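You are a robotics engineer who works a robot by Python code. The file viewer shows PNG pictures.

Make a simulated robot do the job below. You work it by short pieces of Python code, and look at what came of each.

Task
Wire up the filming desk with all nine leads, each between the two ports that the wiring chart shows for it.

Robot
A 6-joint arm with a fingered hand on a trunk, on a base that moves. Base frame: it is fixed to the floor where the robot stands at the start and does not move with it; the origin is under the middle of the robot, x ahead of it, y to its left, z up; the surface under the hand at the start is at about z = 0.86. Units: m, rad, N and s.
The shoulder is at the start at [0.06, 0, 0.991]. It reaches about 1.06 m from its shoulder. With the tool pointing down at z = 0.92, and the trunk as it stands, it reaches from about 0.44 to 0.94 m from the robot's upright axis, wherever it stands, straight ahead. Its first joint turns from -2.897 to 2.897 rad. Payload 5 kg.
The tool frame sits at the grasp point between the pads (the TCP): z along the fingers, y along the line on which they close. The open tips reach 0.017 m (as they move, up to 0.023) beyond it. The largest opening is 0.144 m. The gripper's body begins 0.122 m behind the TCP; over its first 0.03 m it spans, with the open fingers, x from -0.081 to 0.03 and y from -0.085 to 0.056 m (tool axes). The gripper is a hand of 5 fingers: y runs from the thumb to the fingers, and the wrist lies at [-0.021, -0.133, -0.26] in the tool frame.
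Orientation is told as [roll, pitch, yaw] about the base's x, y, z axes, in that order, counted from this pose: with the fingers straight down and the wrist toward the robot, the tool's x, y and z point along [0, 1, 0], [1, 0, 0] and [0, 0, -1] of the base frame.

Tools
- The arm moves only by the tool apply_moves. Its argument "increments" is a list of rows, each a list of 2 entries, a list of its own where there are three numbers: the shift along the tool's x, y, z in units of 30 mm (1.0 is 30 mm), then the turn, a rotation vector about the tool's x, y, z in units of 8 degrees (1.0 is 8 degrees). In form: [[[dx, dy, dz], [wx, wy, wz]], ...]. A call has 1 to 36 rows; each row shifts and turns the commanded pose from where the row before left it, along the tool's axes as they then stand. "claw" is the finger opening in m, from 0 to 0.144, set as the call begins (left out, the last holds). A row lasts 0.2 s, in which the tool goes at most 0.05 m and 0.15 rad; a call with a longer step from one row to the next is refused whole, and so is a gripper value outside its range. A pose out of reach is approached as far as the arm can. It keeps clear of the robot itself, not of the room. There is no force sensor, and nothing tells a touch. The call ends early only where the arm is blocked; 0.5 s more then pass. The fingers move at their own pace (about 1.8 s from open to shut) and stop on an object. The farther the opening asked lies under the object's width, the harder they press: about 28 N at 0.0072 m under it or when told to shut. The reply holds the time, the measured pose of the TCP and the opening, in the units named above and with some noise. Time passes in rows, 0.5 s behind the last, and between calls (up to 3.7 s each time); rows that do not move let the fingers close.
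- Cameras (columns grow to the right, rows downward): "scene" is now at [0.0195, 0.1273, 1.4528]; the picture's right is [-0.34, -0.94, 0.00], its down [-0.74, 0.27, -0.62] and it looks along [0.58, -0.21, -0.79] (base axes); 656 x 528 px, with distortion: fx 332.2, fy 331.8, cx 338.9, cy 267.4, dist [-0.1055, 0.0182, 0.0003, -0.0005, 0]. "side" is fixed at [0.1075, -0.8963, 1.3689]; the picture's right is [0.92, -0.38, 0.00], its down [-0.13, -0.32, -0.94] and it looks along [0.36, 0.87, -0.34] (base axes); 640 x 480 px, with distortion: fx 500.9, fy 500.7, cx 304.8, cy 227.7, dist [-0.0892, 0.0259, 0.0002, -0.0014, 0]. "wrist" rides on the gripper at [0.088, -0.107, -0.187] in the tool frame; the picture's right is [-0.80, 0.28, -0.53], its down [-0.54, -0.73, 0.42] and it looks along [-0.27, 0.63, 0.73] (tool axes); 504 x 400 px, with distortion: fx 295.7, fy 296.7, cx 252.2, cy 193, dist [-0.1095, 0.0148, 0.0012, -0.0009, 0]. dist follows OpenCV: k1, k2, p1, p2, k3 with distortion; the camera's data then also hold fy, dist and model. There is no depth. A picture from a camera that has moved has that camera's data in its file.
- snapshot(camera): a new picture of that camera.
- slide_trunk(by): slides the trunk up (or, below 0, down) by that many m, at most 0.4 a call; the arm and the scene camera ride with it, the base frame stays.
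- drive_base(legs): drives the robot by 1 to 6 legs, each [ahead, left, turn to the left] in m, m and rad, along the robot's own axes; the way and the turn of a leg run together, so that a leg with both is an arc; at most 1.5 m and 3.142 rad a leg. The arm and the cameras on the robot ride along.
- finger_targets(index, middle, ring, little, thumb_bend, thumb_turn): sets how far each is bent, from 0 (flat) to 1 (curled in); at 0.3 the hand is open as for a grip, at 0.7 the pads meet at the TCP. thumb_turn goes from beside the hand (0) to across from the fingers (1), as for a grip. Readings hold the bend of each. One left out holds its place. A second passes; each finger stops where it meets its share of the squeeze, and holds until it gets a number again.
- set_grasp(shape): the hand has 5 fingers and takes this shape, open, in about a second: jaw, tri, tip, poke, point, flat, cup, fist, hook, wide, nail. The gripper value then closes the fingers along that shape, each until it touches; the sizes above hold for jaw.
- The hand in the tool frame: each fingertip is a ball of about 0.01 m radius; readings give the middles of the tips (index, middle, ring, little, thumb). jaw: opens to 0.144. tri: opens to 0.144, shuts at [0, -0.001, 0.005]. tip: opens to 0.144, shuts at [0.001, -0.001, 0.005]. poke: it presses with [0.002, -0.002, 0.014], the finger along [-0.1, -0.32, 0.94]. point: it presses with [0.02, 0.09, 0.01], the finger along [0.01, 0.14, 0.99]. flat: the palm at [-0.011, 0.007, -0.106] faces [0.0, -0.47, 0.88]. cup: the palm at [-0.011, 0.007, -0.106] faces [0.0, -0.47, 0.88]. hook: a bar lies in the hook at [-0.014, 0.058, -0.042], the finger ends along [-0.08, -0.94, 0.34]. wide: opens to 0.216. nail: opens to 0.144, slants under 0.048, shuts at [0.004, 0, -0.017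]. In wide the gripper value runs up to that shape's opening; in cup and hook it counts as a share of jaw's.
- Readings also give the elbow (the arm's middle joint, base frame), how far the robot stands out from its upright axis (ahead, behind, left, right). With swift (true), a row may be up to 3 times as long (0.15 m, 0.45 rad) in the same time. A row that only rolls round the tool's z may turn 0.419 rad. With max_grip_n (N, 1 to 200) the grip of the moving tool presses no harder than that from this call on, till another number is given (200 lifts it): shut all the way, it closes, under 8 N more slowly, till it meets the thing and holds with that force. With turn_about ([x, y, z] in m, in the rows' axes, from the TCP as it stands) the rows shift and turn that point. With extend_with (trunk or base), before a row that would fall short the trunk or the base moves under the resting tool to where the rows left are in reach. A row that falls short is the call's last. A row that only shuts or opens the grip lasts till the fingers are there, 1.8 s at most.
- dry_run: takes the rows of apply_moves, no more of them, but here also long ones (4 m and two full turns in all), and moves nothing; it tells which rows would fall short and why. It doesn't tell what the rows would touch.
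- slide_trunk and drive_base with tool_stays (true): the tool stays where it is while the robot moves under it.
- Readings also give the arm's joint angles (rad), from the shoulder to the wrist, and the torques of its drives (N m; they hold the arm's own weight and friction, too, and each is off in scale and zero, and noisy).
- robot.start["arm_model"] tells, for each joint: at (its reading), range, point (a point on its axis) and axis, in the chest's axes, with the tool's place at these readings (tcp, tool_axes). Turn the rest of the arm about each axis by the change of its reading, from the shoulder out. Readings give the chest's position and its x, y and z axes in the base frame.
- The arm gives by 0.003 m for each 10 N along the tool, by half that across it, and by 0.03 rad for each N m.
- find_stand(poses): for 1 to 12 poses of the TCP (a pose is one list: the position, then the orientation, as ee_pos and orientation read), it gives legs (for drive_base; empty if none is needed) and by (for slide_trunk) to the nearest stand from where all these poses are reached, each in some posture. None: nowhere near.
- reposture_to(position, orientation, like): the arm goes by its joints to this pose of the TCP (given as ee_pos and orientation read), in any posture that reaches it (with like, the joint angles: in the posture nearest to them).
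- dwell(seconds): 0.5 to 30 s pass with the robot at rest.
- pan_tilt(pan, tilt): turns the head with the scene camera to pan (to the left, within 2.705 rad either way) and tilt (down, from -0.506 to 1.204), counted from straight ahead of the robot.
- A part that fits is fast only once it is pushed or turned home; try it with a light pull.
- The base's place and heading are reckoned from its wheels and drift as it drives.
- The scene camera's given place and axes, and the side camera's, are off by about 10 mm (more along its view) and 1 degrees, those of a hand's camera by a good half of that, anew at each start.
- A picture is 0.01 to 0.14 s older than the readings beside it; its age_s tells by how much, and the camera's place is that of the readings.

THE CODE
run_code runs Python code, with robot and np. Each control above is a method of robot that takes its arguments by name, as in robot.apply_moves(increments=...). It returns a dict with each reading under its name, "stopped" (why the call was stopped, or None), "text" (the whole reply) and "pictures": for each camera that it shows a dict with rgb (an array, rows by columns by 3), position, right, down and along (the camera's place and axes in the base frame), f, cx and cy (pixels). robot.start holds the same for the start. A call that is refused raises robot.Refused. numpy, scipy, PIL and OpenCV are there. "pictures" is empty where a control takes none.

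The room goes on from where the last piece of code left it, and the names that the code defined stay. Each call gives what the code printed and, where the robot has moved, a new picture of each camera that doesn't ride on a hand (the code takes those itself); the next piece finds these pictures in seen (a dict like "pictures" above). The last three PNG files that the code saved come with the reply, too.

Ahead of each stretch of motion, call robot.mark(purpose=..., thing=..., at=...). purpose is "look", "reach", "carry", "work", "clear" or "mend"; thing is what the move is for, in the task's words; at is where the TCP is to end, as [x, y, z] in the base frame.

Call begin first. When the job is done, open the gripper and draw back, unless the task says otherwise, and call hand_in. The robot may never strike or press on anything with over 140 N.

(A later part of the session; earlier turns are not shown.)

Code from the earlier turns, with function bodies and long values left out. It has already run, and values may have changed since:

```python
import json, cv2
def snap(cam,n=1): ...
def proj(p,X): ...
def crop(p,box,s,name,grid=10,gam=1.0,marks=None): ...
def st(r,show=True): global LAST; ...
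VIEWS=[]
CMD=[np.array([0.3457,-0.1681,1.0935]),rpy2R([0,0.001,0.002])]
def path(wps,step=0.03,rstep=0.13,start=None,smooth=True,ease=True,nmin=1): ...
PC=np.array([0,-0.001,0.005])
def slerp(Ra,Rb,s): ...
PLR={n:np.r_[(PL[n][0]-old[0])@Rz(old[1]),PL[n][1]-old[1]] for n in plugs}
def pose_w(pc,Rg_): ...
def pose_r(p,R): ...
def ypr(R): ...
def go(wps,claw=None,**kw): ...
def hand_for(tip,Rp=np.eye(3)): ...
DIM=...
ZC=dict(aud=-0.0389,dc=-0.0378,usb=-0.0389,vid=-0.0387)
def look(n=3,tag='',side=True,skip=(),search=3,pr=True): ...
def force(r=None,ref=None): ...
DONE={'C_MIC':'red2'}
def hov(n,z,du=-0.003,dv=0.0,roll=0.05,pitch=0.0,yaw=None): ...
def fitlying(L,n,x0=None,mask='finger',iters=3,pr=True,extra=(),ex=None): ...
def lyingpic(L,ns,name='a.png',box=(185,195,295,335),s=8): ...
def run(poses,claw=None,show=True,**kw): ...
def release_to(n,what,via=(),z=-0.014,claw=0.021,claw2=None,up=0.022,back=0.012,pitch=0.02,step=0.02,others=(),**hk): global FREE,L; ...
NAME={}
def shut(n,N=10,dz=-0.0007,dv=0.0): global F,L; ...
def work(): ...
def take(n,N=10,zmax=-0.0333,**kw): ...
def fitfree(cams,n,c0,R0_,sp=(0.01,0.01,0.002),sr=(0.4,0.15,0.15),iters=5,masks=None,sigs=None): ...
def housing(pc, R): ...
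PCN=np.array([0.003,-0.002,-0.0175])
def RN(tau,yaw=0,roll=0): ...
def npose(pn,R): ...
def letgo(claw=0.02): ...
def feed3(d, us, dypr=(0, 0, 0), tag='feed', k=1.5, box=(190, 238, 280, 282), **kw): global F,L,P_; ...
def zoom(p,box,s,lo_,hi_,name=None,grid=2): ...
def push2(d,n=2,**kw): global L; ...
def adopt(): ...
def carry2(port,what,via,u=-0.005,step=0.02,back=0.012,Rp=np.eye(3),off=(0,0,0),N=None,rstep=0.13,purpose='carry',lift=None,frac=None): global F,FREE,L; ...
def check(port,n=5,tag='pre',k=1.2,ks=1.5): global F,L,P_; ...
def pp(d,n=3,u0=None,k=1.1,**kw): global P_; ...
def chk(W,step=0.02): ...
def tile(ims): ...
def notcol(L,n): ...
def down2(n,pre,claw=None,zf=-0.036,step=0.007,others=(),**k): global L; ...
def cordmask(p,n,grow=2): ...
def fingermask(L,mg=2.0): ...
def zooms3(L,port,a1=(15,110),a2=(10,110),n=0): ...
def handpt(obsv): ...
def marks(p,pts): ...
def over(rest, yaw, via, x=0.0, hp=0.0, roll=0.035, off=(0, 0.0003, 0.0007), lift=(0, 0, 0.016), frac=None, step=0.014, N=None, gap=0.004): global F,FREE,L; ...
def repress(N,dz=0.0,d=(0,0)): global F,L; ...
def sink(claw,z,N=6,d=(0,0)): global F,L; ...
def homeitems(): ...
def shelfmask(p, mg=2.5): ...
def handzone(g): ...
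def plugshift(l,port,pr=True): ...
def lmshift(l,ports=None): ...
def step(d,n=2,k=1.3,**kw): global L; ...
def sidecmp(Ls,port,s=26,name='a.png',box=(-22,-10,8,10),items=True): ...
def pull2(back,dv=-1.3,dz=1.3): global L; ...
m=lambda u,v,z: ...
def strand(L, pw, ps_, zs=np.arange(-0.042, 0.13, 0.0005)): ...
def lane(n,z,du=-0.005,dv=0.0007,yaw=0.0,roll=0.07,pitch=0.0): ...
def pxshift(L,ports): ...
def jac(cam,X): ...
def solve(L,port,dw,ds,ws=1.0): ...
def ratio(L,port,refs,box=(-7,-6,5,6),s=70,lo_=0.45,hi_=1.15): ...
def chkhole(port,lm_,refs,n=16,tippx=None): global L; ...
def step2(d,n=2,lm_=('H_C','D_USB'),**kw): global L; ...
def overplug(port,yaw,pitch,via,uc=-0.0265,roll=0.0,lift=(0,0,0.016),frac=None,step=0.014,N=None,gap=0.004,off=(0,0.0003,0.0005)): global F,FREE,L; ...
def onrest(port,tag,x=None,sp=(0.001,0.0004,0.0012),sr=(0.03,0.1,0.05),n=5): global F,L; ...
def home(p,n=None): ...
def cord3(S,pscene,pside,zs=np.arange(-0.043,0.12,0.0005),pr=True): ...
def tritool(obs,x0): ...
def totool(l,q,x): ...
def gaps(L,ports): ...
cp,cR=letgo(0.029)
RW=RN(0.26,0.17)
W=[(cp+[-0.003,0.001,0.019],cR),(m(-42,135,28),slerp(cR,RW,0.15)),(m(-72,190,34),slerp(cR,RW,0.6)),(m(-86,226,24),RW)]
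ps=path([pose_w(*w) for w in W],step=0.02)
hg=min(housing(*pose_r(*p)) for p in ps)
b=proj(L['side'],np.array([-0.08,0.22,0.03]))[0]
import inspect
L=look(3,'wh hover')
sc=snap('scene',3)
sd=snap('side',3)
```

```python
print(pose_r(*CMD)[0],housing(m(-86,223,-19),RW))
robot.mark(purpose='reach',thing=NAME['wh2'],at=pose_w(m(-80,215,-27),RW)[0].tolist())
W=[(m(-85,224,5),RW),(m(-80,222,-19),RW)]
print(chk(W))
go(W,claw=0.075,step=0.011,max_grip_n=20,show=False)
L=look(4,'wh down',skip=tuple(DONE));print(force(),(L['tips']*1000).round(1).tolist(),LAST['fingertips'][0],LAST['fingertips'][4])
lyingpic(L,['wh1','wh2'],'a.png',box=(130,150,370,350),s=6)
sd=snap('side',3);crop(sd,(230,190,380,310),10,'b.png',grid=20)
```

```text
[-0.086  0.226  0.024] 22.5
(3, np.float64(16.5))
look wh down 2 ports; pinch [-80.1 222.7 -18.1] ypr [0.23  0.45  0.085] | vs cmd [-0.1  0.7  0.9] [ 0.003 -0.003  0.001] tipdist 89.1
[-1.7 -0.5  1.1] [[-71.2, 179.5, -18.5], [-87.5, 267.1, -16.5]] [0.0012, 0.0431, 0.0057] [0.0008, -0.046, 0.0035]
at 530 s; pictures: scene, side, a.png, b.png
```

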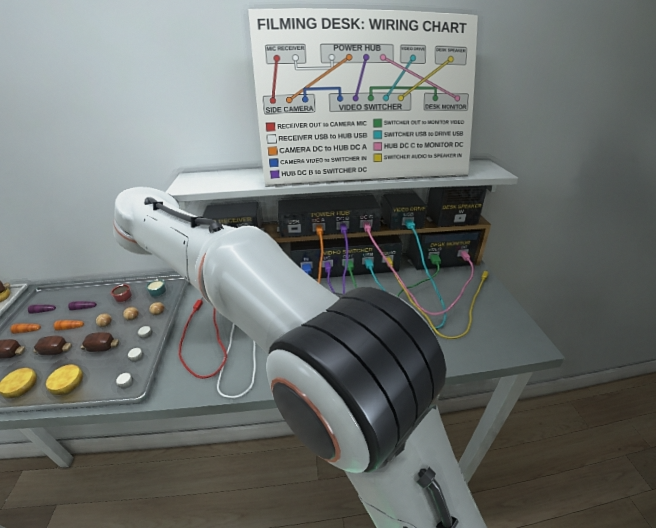

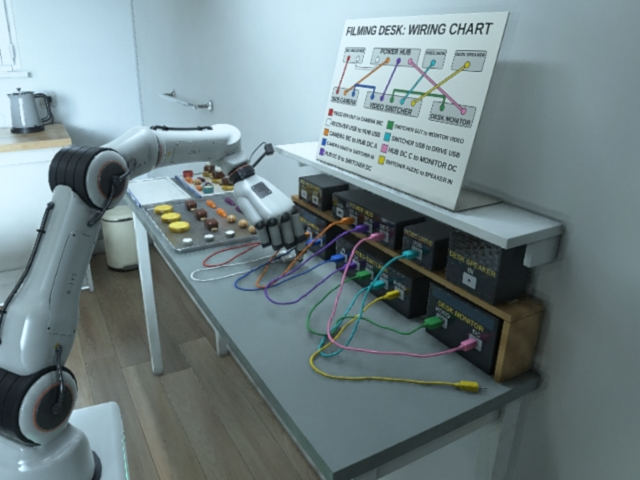

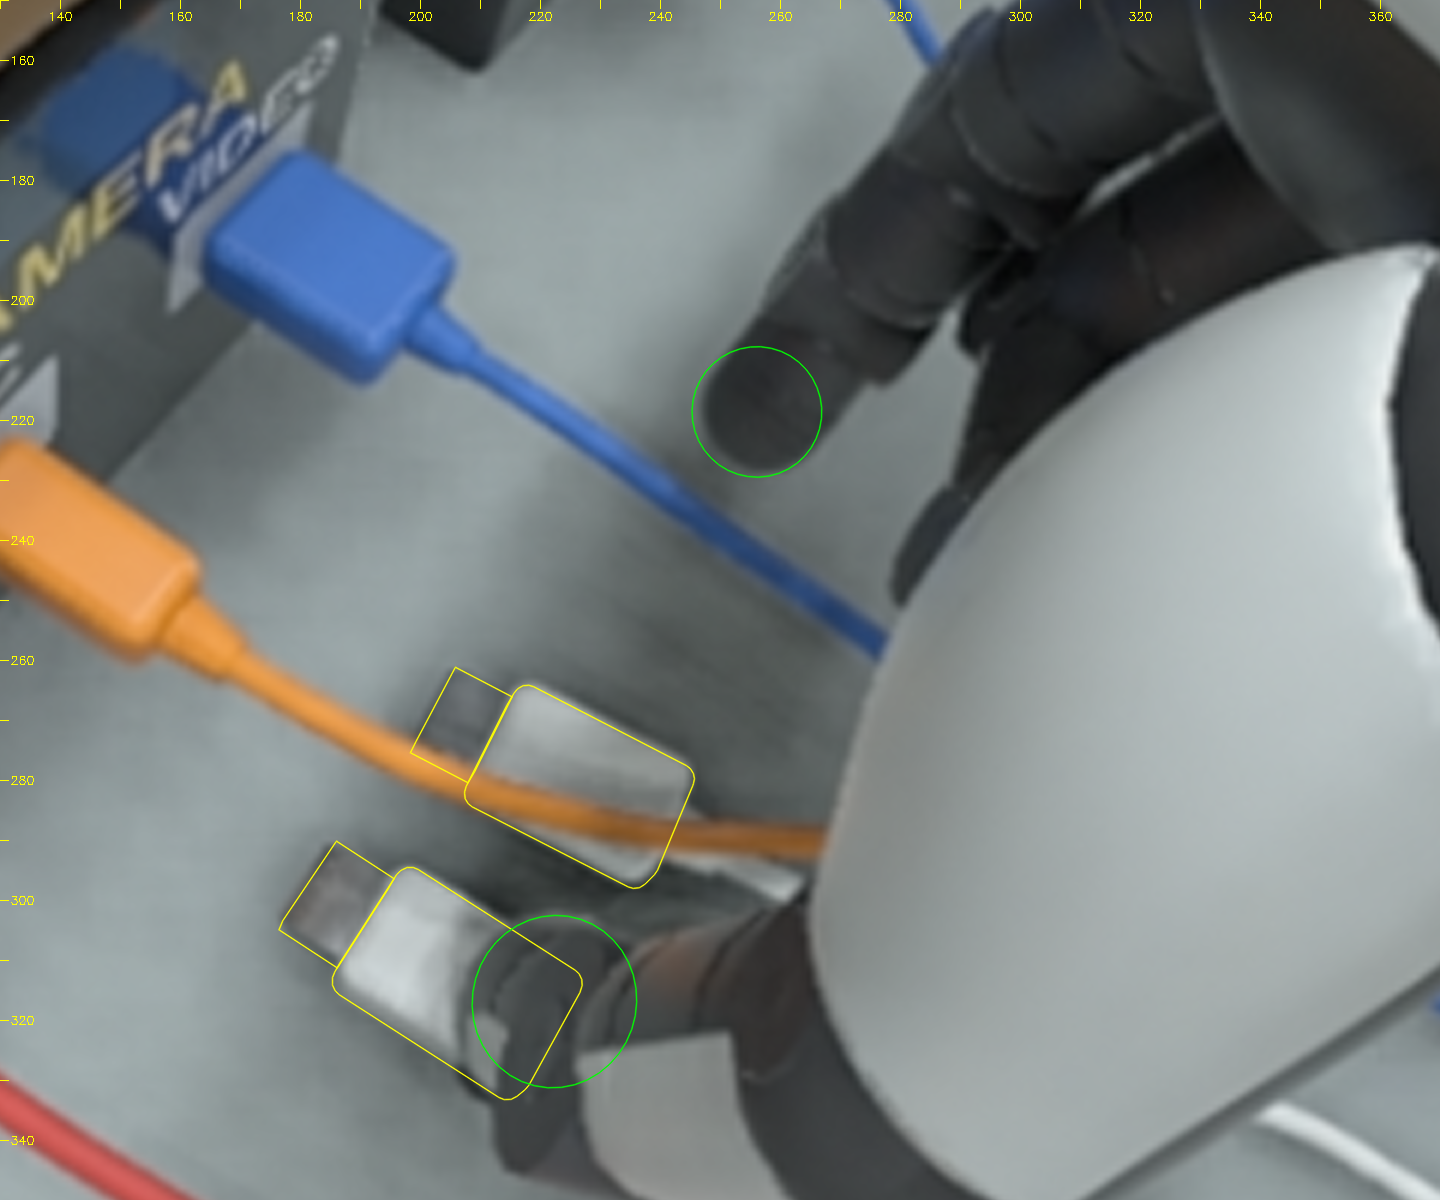

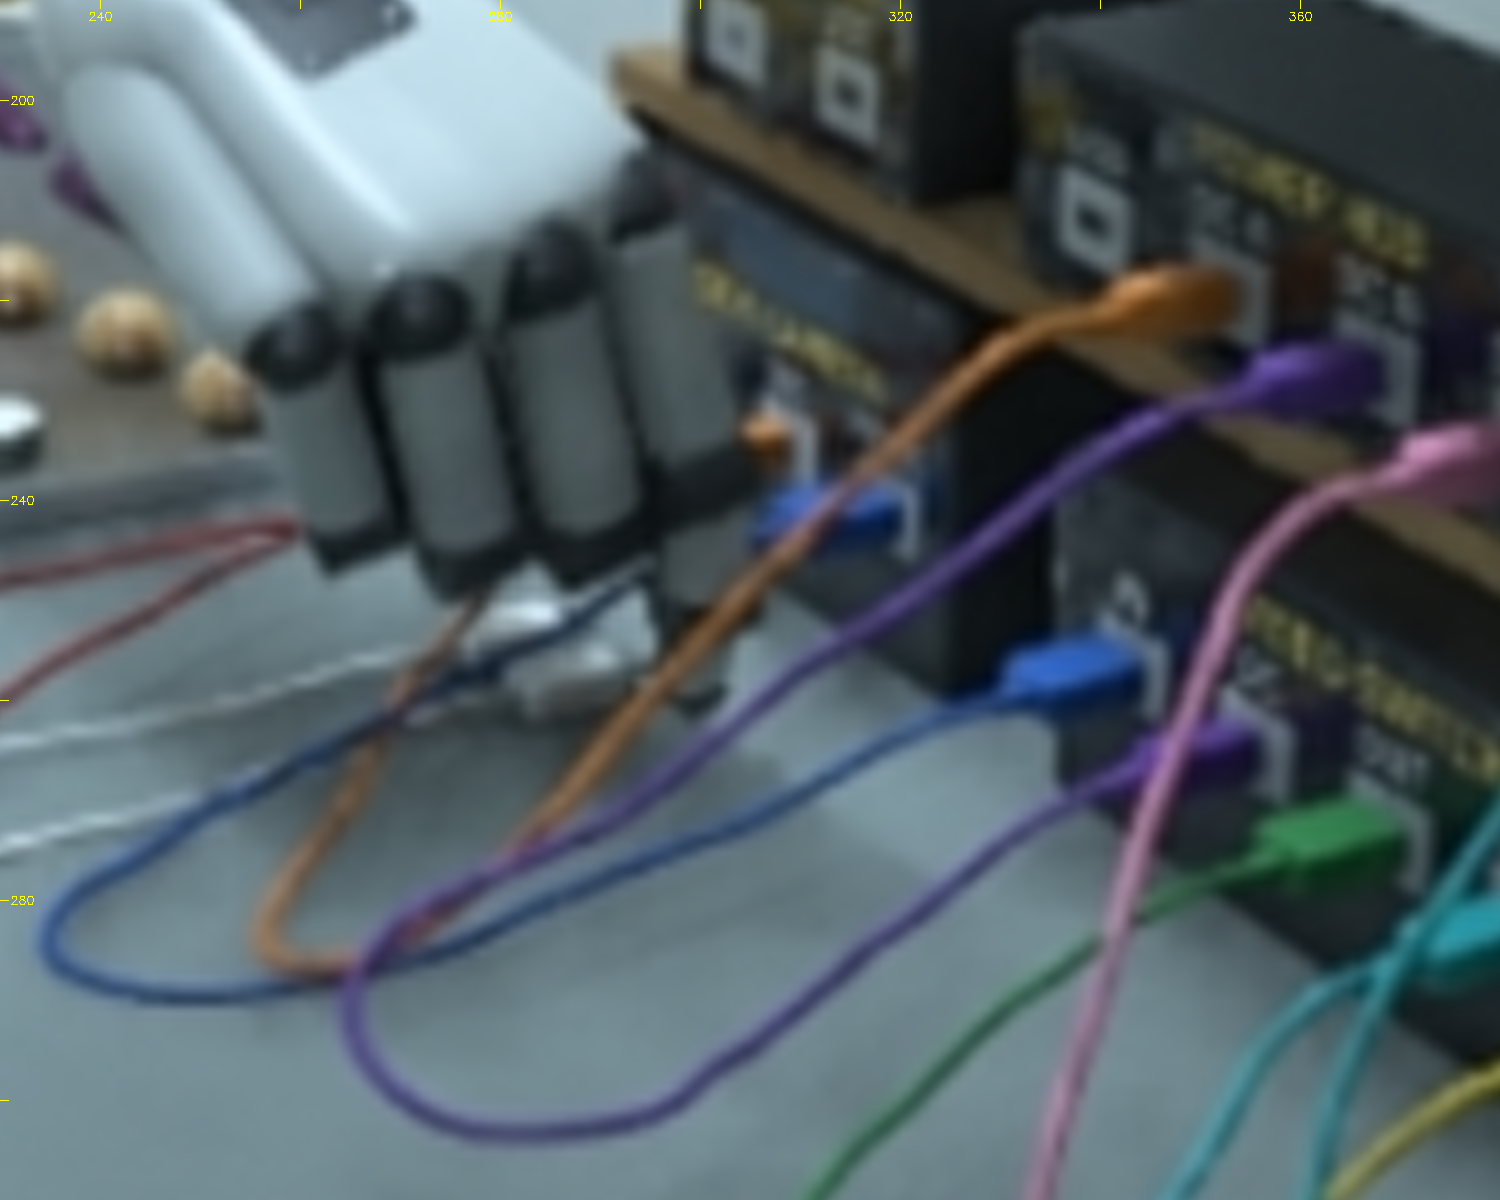

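```python
robot.mark(purpose='work',thing='slide '+NAME['wh2']+' clear of its twin',at=pose_w(m(-80,181,-34),RW)[0].tolist())
W=[(m(-80,208,-25.5),RW),(m(-80,203.5,-30.3),RW),(m(-80,198,-33.5),RW),(m(-80,191,-34.2),RW)]
print(chk(W))
go(W,step=0.007,smooth=False,show=False)
L=look(4,'wh slide',skip=tuple(DONE));print(force(),(L['tips']*1000).round(1).tolist(),LAST['fingertips'][0],LAST['fingertips'][4])
PLR['wh1']=fitlying(L,'wh1')
x=PLR['wh2'].copy();x[1]=L['tips'][1][1]-0.0175
PLR['wh2']=fitlying(L,'wh2',x0=x)
lyingpic(L,['wh1','wh2'],'a.png',box=(110,170,350,370),s=6)
sd=snap('side',3);crop(sd,(230,190,380,310),10,'b.png',grid=20)
```

```text
(3, np.float64(16.6))
look wh slide 0 ports; pinch [-77.7 191.5 -30.3] ypr [0.242 0.446 0.102] | vs cmd [2.3 0.5 3.9] [ 0.007 -0.004  0.017] tipdist 93.9
[-0.7 -3.5 -7.3] [[-69.0, 144.2, -32.3], [-85.0, 236.6, -27.8]] [-0.0001, 0.0471, 0.0063] [0.0012, -0.0467, 0.0035]
lying wh1 [-75.3 262.4 -38.9] 0.005 moved [ 2.5  -2.55 -0.  ] cost/n 5.0
lying wh2 [-74.3 224.1 -38.9] 0.199 moved [3.95 5.   0.09] cost/n 9.4
at 532 s; pictures: scene, side, a.png, b.png
```

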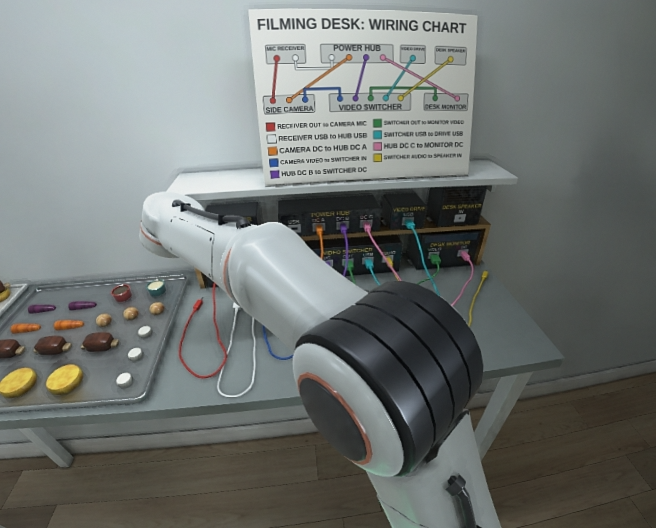

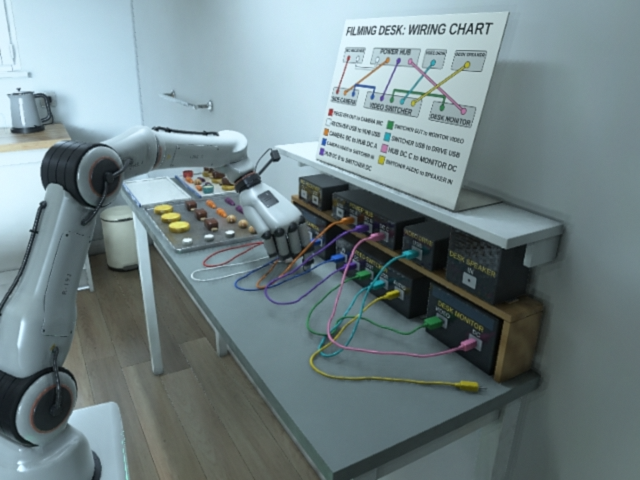

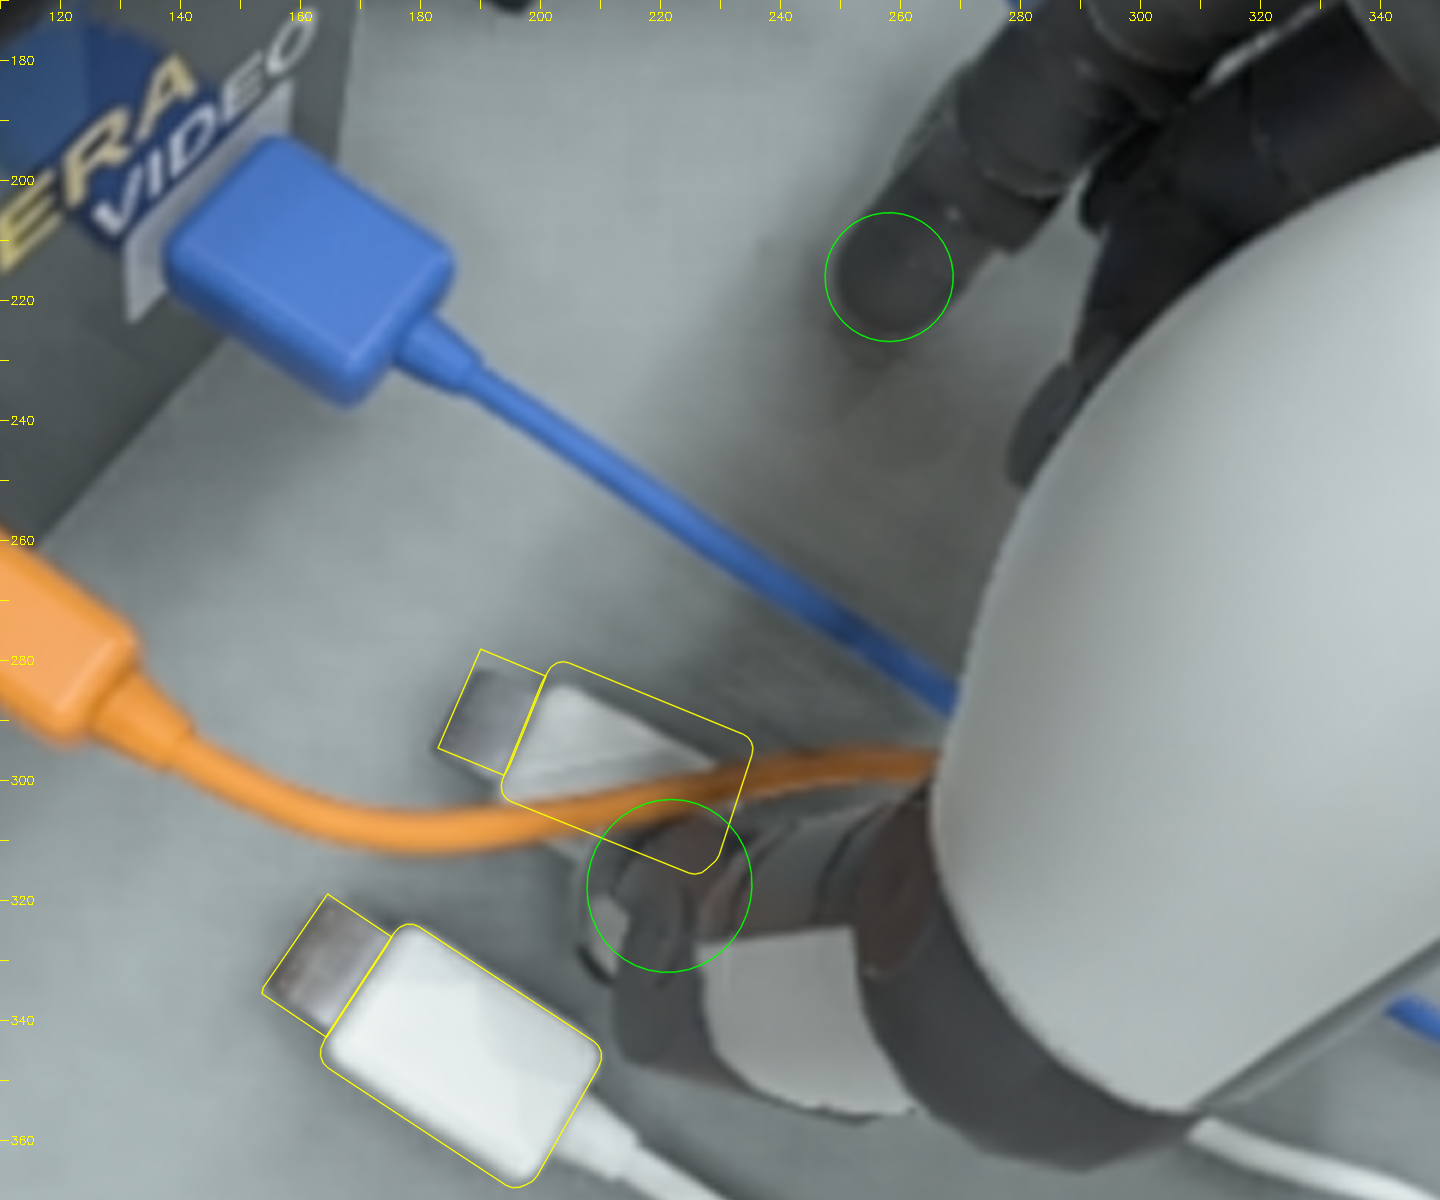

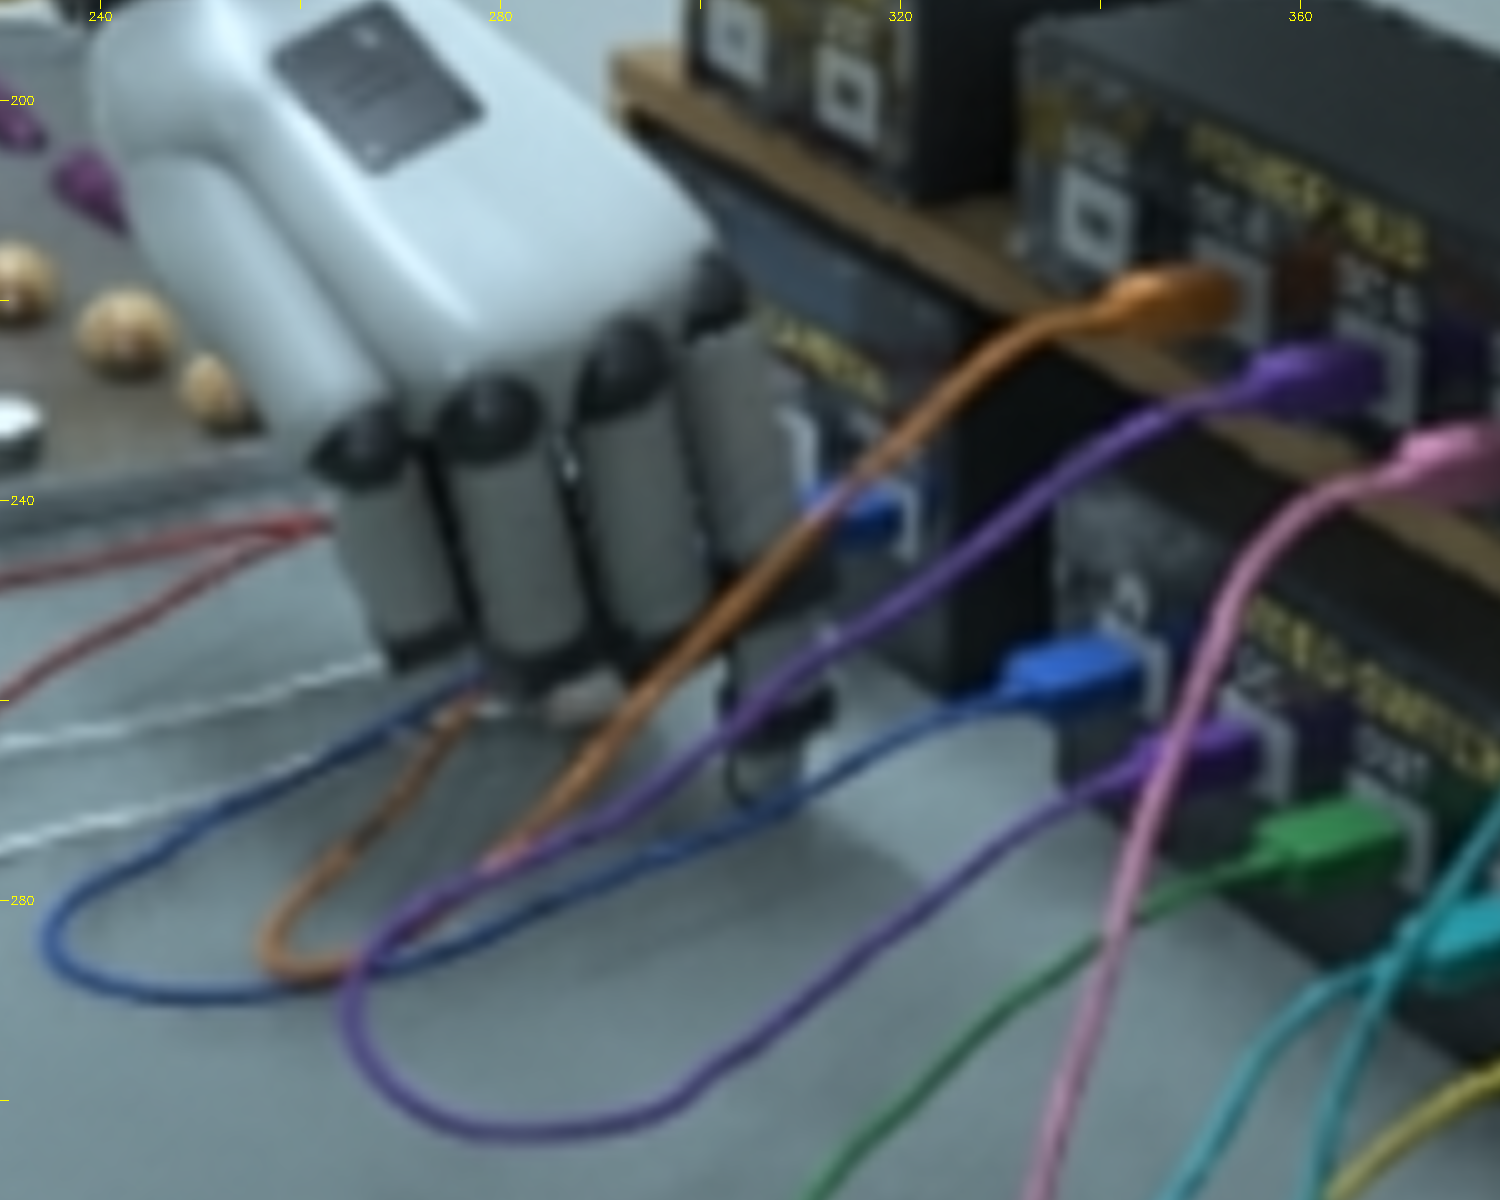

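```python
PLR['wh1']=np.array([-0.0778,0.2649,-0.0389,0.009])
RW2=RN(0.26,0.17,-0.04)
robot.mark(purpose='mend',thing='seat the thumb beside '+NAME['wh2'],at=pose_w(m(-80,200.5,-33.7),RW2)[0].tolist())
run([pose_w(m(-80,192.5,-26),slerp(RW,RW2,0.5)),pose_w(m(-80,198.5,-26),RW2),pose_w(m(-80,200.5,-30),RW2),pose_w(m(-80,200.5,-33.5),RW2)],show=False)
L=look(4,'wh slide',skip=tuple(DONE));print(force(),(L['tips']*1000).round(1).tolist(),LAST['fingertips'][0],LAST['fingertips'][4])
fitlying(L,'wh1')
PLR['wh2']=fitlying(L,'wh2',x0=np.array([-0.077,0.2298,-0.0389,0.02]))
lyingpic(L,['wh1','wh2'],'a.png',box=(110,170,350,370),s=6)
```

```text
look wh slide 1 ports; pinch [-80.1 200.1 -32.4] ypr [0.215 0.457 0.045] | vs cmd [-0.1 -0.4  1.1] [0.005 0.002 0.004] tipdist 94.8
[-0.4  0.2 -2. ] [[-71.5, 152.8, -32.0], [-87.5, 246.3, -32.5]] [-0.0001, 0.0471, 0.0063] [0.0011, -0.0477, 0.0037]
lying wh1 [-76.3 267.6 -38.9] -0.021 moved [ 1.46  2.66 -0.03] cost/n 5.0
lying wh2 [-77.3 226.5 -38.9] 0.107 moved [-0.29 -3.26  0.09] cost/n 3.6
at 534 s; pictures: scene, side, a.png
```

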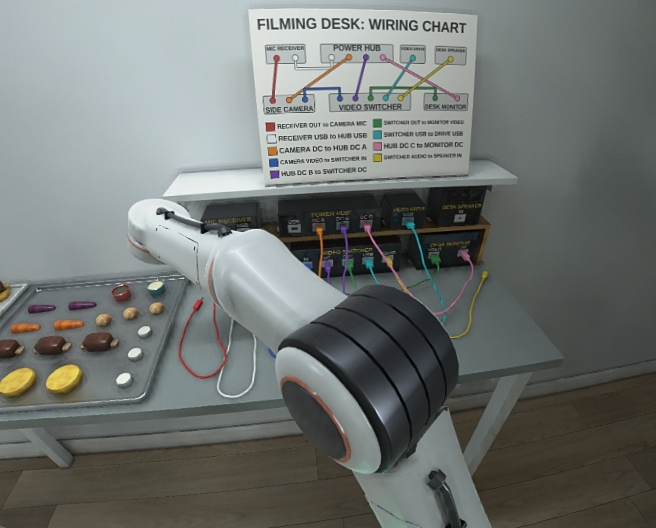

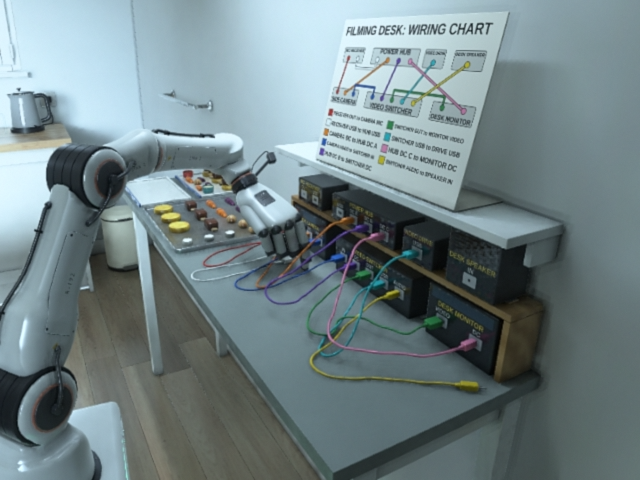

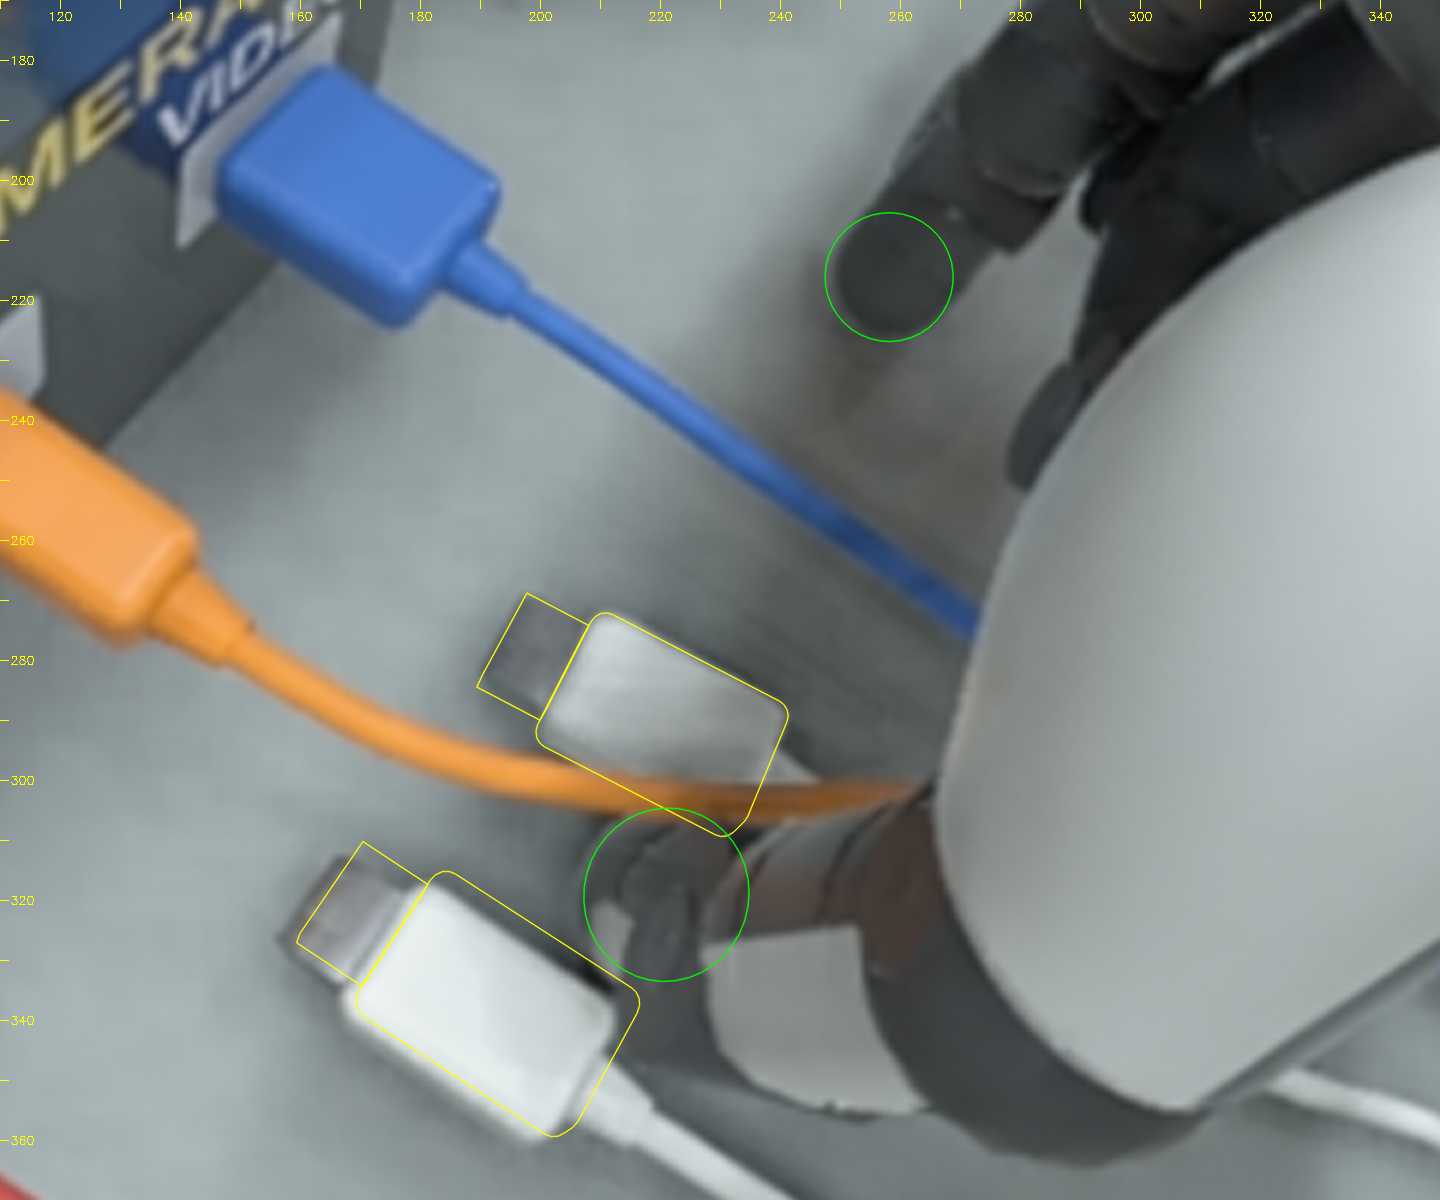

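```python
PLR['wh1']=np.array([-0.0763,0.2676,-0.0389,-0.021])
robot.mark(purpose='work',thing='slide '+NAME['wh2']+' clear of its twin',at=pose_w(m(-80,184,-33.5),RW2)[0].tolist())
go([(m(-80.5,184,-33.7),RW2)],claw=0.052,step=0.005,show=False)
L=look(4,'wh slide',skip=tuple(DONE));print(force(),(L['tips']*1000).round(1).tolist(),LAST['fingertips'][0],LAST['fingertips'][4],LAST['gripper_width'])
fitlying(L,'wh1')
x=PLR['wh2'].copy();x[1]=L['tips'][1][1]-0.018
PLR['wh2']=fitlying(L,'wh2',x0=x)
lyingpic(L,['wh1','wh2'],'a.png',box=(100,170,340,370),s=6)
sd=snap('side',3);crop(sd,(230,190,380,310),10,'b.png',grid=20)
```

```text
look wh slide 0 ports; pinch [-80.5 183.8 -33.1] ypr [0.214 0.456 0.042] | vs cmd [-0.  -0.2  0.6] [0.005 0.001 0.001] tipdist 75.8
[-1.7 -1.1  1.1] [[-78.3, 147.4, -15.2], [-91.1, 222.0, -15.4]] [0.0002, 0.0359, -0.012] [0.0013, -0.0398, -0.0146] 0.0521
lying wh1 [-76.1 267.9 -38.9] 0.001 moved [0.19 0.31 0.02] cost/n 5.0
lying wh2 [-67.4 205.4 -38.9] 0.261 moved [9.93 1.34 0.15] cost/n 5.4
at 535 s; pictures: scene, side, a.png, b.png
```

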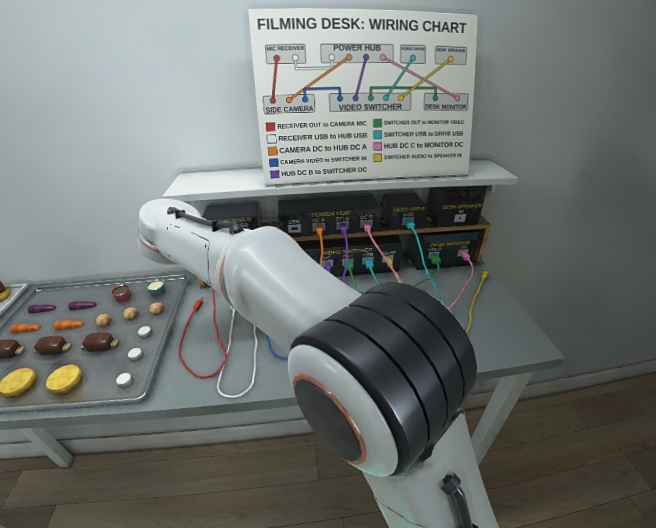

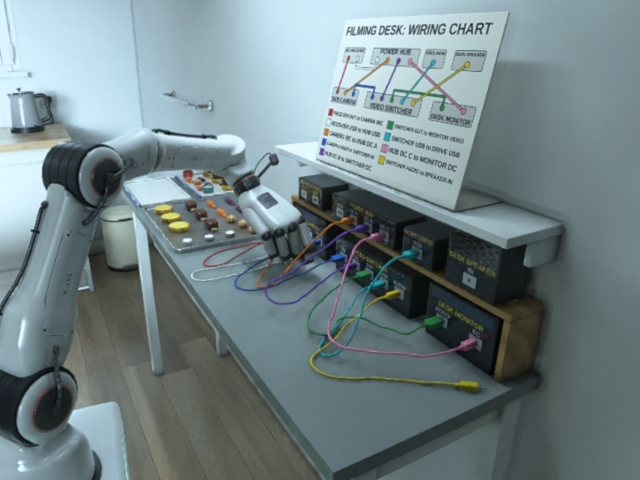

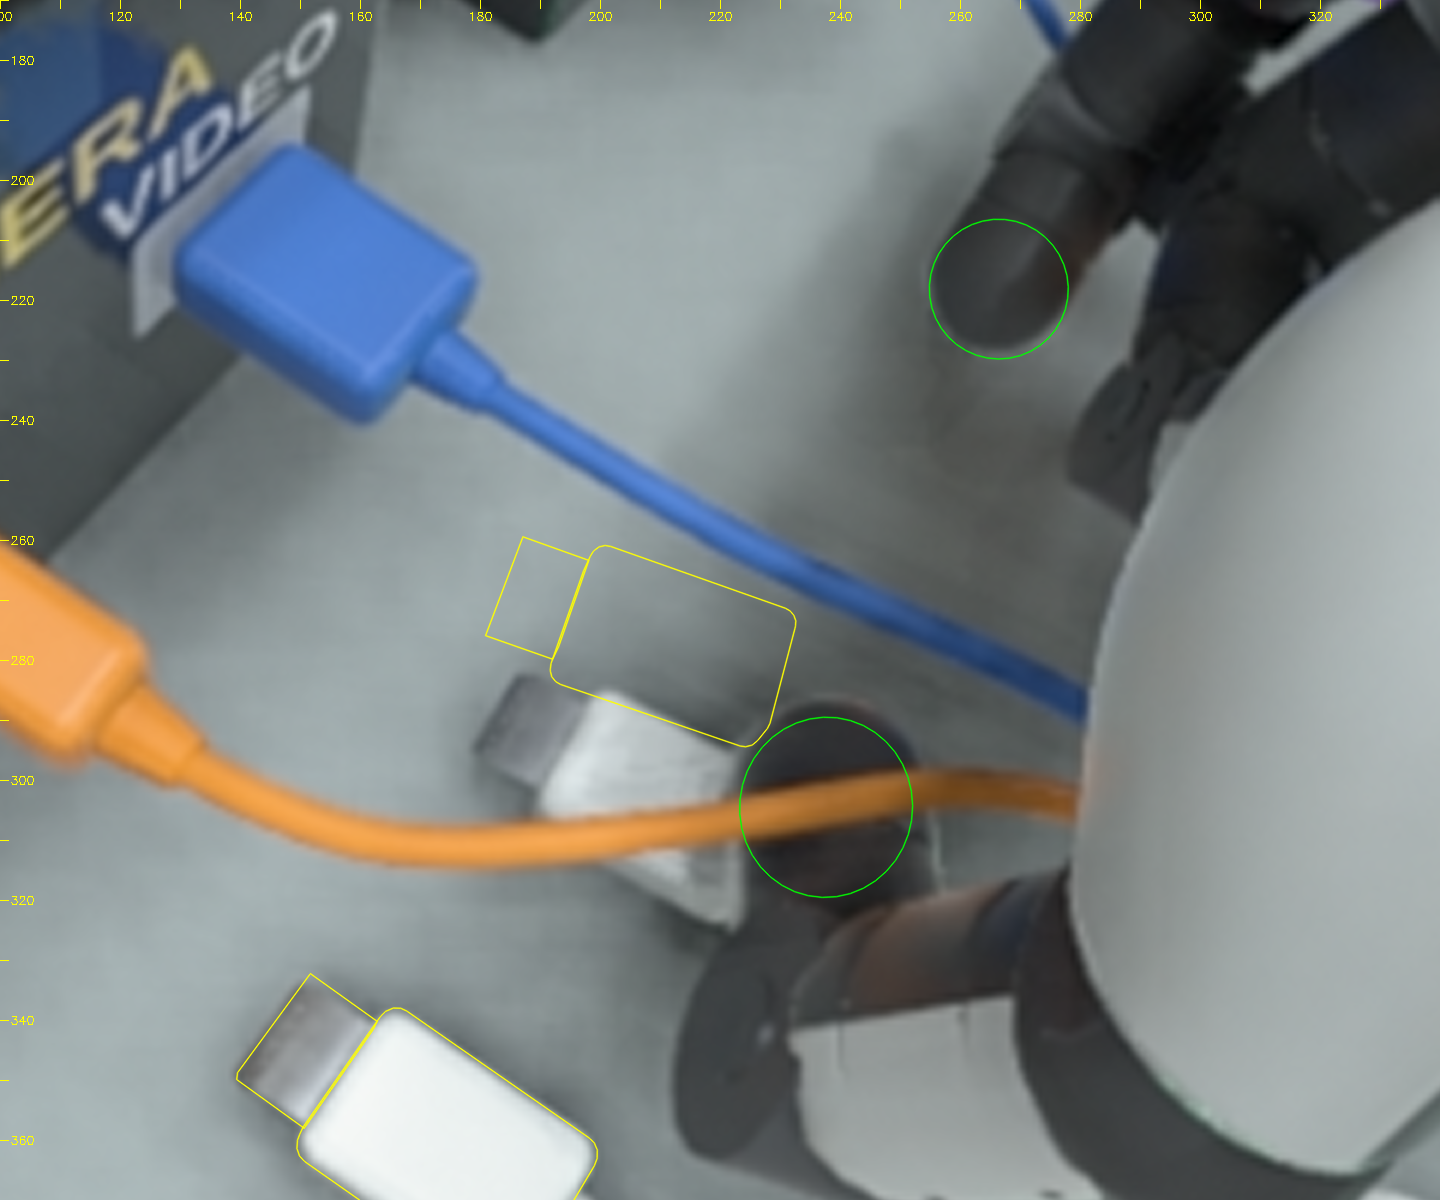

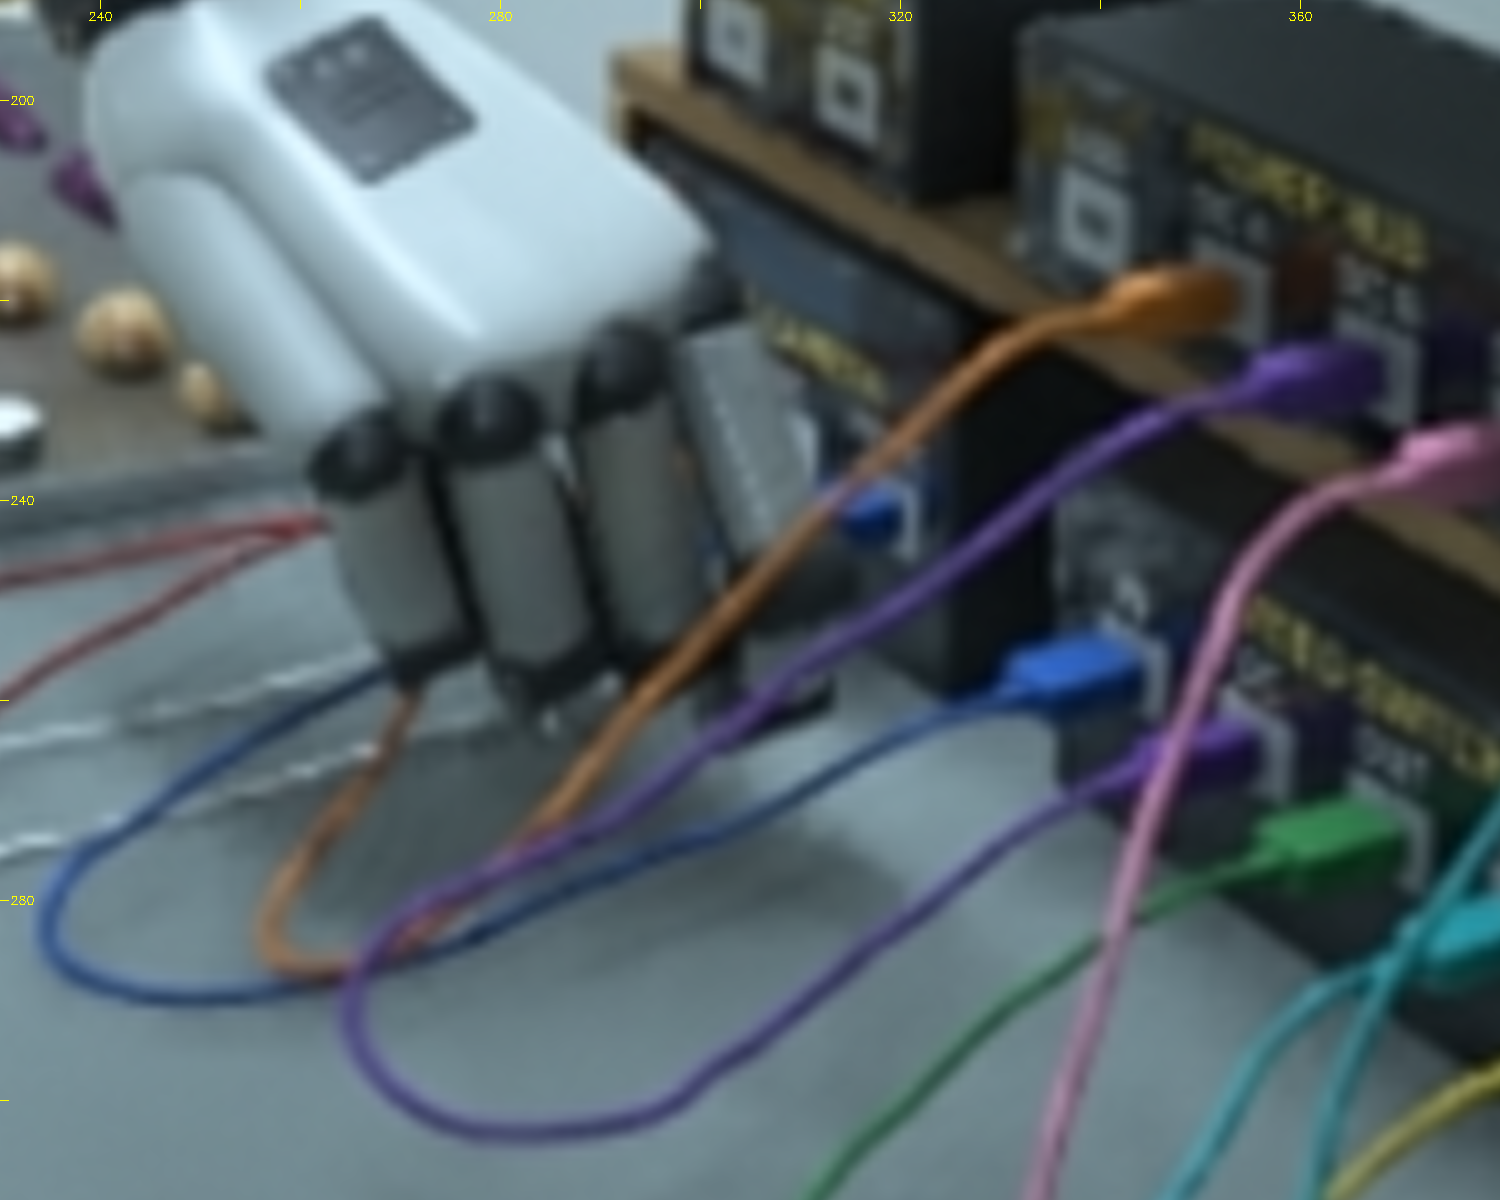

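```python
PLR['wh1']=np.array([-0.0761,0.2678,-0.0389,0.0])
def orng(g): 
    return cv2.dilate(((g[...,0]-g[...,2])>25).astype(np.uint8),np.ones((3,3)))>0
PLR['wh2']=fitlying(L,'wh2',x0=np.array([-0.073,0.2215,-0.0389,0.08]))
lyingpic(L,['wh1','wh2'],'a.png',box=(140,240,280,360),s=9)
for yaw in (0.1,0.15,0.2,0.25):
    print(yaw,[ (housing(*npose(m(u,200,-36.6),RN(0.26,yaw))),housing(*npose(m(u,268,-15),RN(0.26,yaw)))) for u in(-74,-77,-80)])
print(chk([(m(-77,197,-33),RW2)]))
```

```text
lying wh2 [-76.5 223.5 -38.9] 0.092 moved [-3.54  2.03  0.01] cost/n 5.1
0.1 [(np.float64(12.0), np.float64(-0.7)), (np.float64(13.3), np.float64(2.3)), (np.float64(15.0), np.float64(5.3))]
0.15 [(np.float64(15.2), np.float64(5.7)), (np.float64(17.2), np.float64(8.7)), (np.float64(19.3), np.float64(11.7))]
0.2 [(np.float64(19.7), np.float64(12.0)), (np.float64(21.9), np.float64(15.0)), (np.float64(24.3), np.float64(18.0))]
0.25 [(np.float64(24.8), np.float64(18.3)), (np.float64(27.3), np.float64(21.3)), (np.float64(29.8), np.float64(24.3))]
(1, np.float64(15.8))
at 535 s; pictures: a.png
```

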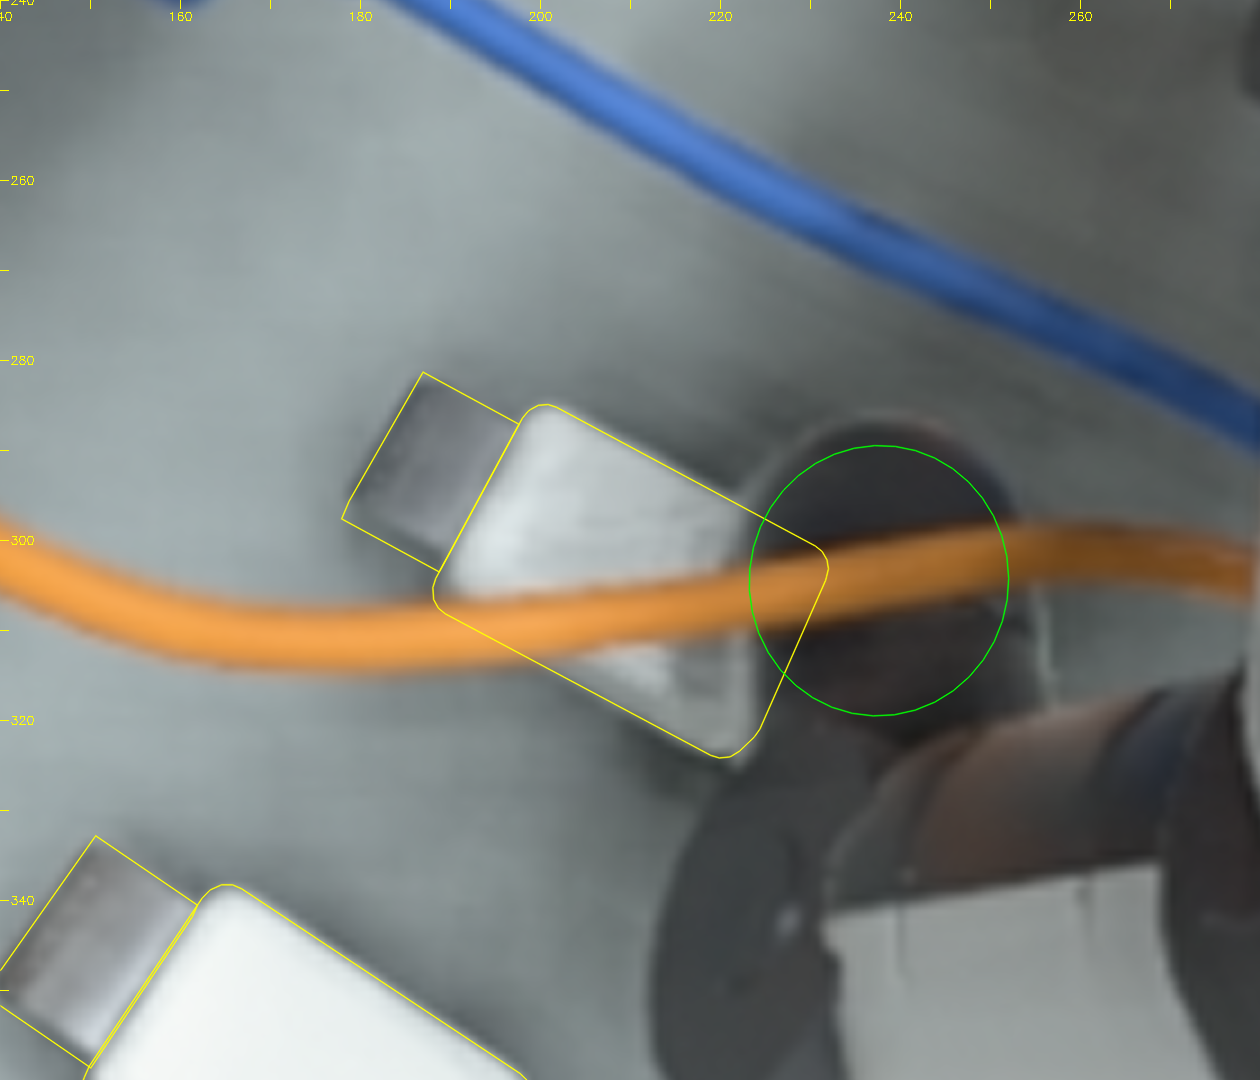

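```python
robot.mark(purpose='work',thing='slide '+NAME['wh2']+' clear of its twin',at=pose_w(m(-79.5,173,-33.7),RW2)[0].tolist())
run([pose_w(m(-79.5,192,-32),RW2),pose_w(m(-79.5,199,-32),RW2)],show=False)
ps=[pose_w(m(-79.5,v,z),RW2) for v,z in[(199,-33),(198.5,-33.7),(196,-33.7),(191,-33.7),(185,-33.7),(179,-33.7),(175,-33.7),(173,-33.7)]]
run(ps,claw=0.075,show=False)
L=look(4,'wh slide',skip=tuple(DONE));print(force(),(L['tips']*1000).round(1).tolist(),LAST['fingertips'][0],LAST['fingertips'][4],LAST['gripper_width'])
fitlying(L,'wh1')
x=PLR['wh2'].copy();x[1]=L['tips'][1][1]-0.018
PLR['wh2']=fitlying(L,'wh2',x0=x)
lyingpic(L,['wh1','wh2'],'a.png',box=(80,190,320,390),s=6)
sd=snap('side',3);crop(sd,(230,190,380,310),10,'b.png',grid=20)
```

```text
look wh slide 2 ports; pinch [-79.3 173.4 -32.4] ypr [0.215 0.457 0.045] | vs cmd [0.2 0.4 1.3] [0.005 0.003 0.004] tipdist 97.6
[-1.2 -1.9 -1.3] [[-70.8, 125.1, -31.1], [-87.6, 221.3, -32.6]] [-0.0002, 0.048, 0.0054] [0.0005, -0.0496, 0.0036] 0.0759
wh1 not seen
lying wh2 [-76.1 204.8 -38.9] -0.096 moved [ 0.46  1.53 -0.19] cost/n 6.6
at 538 s; pictures: scene, side, a.png, b.png
```

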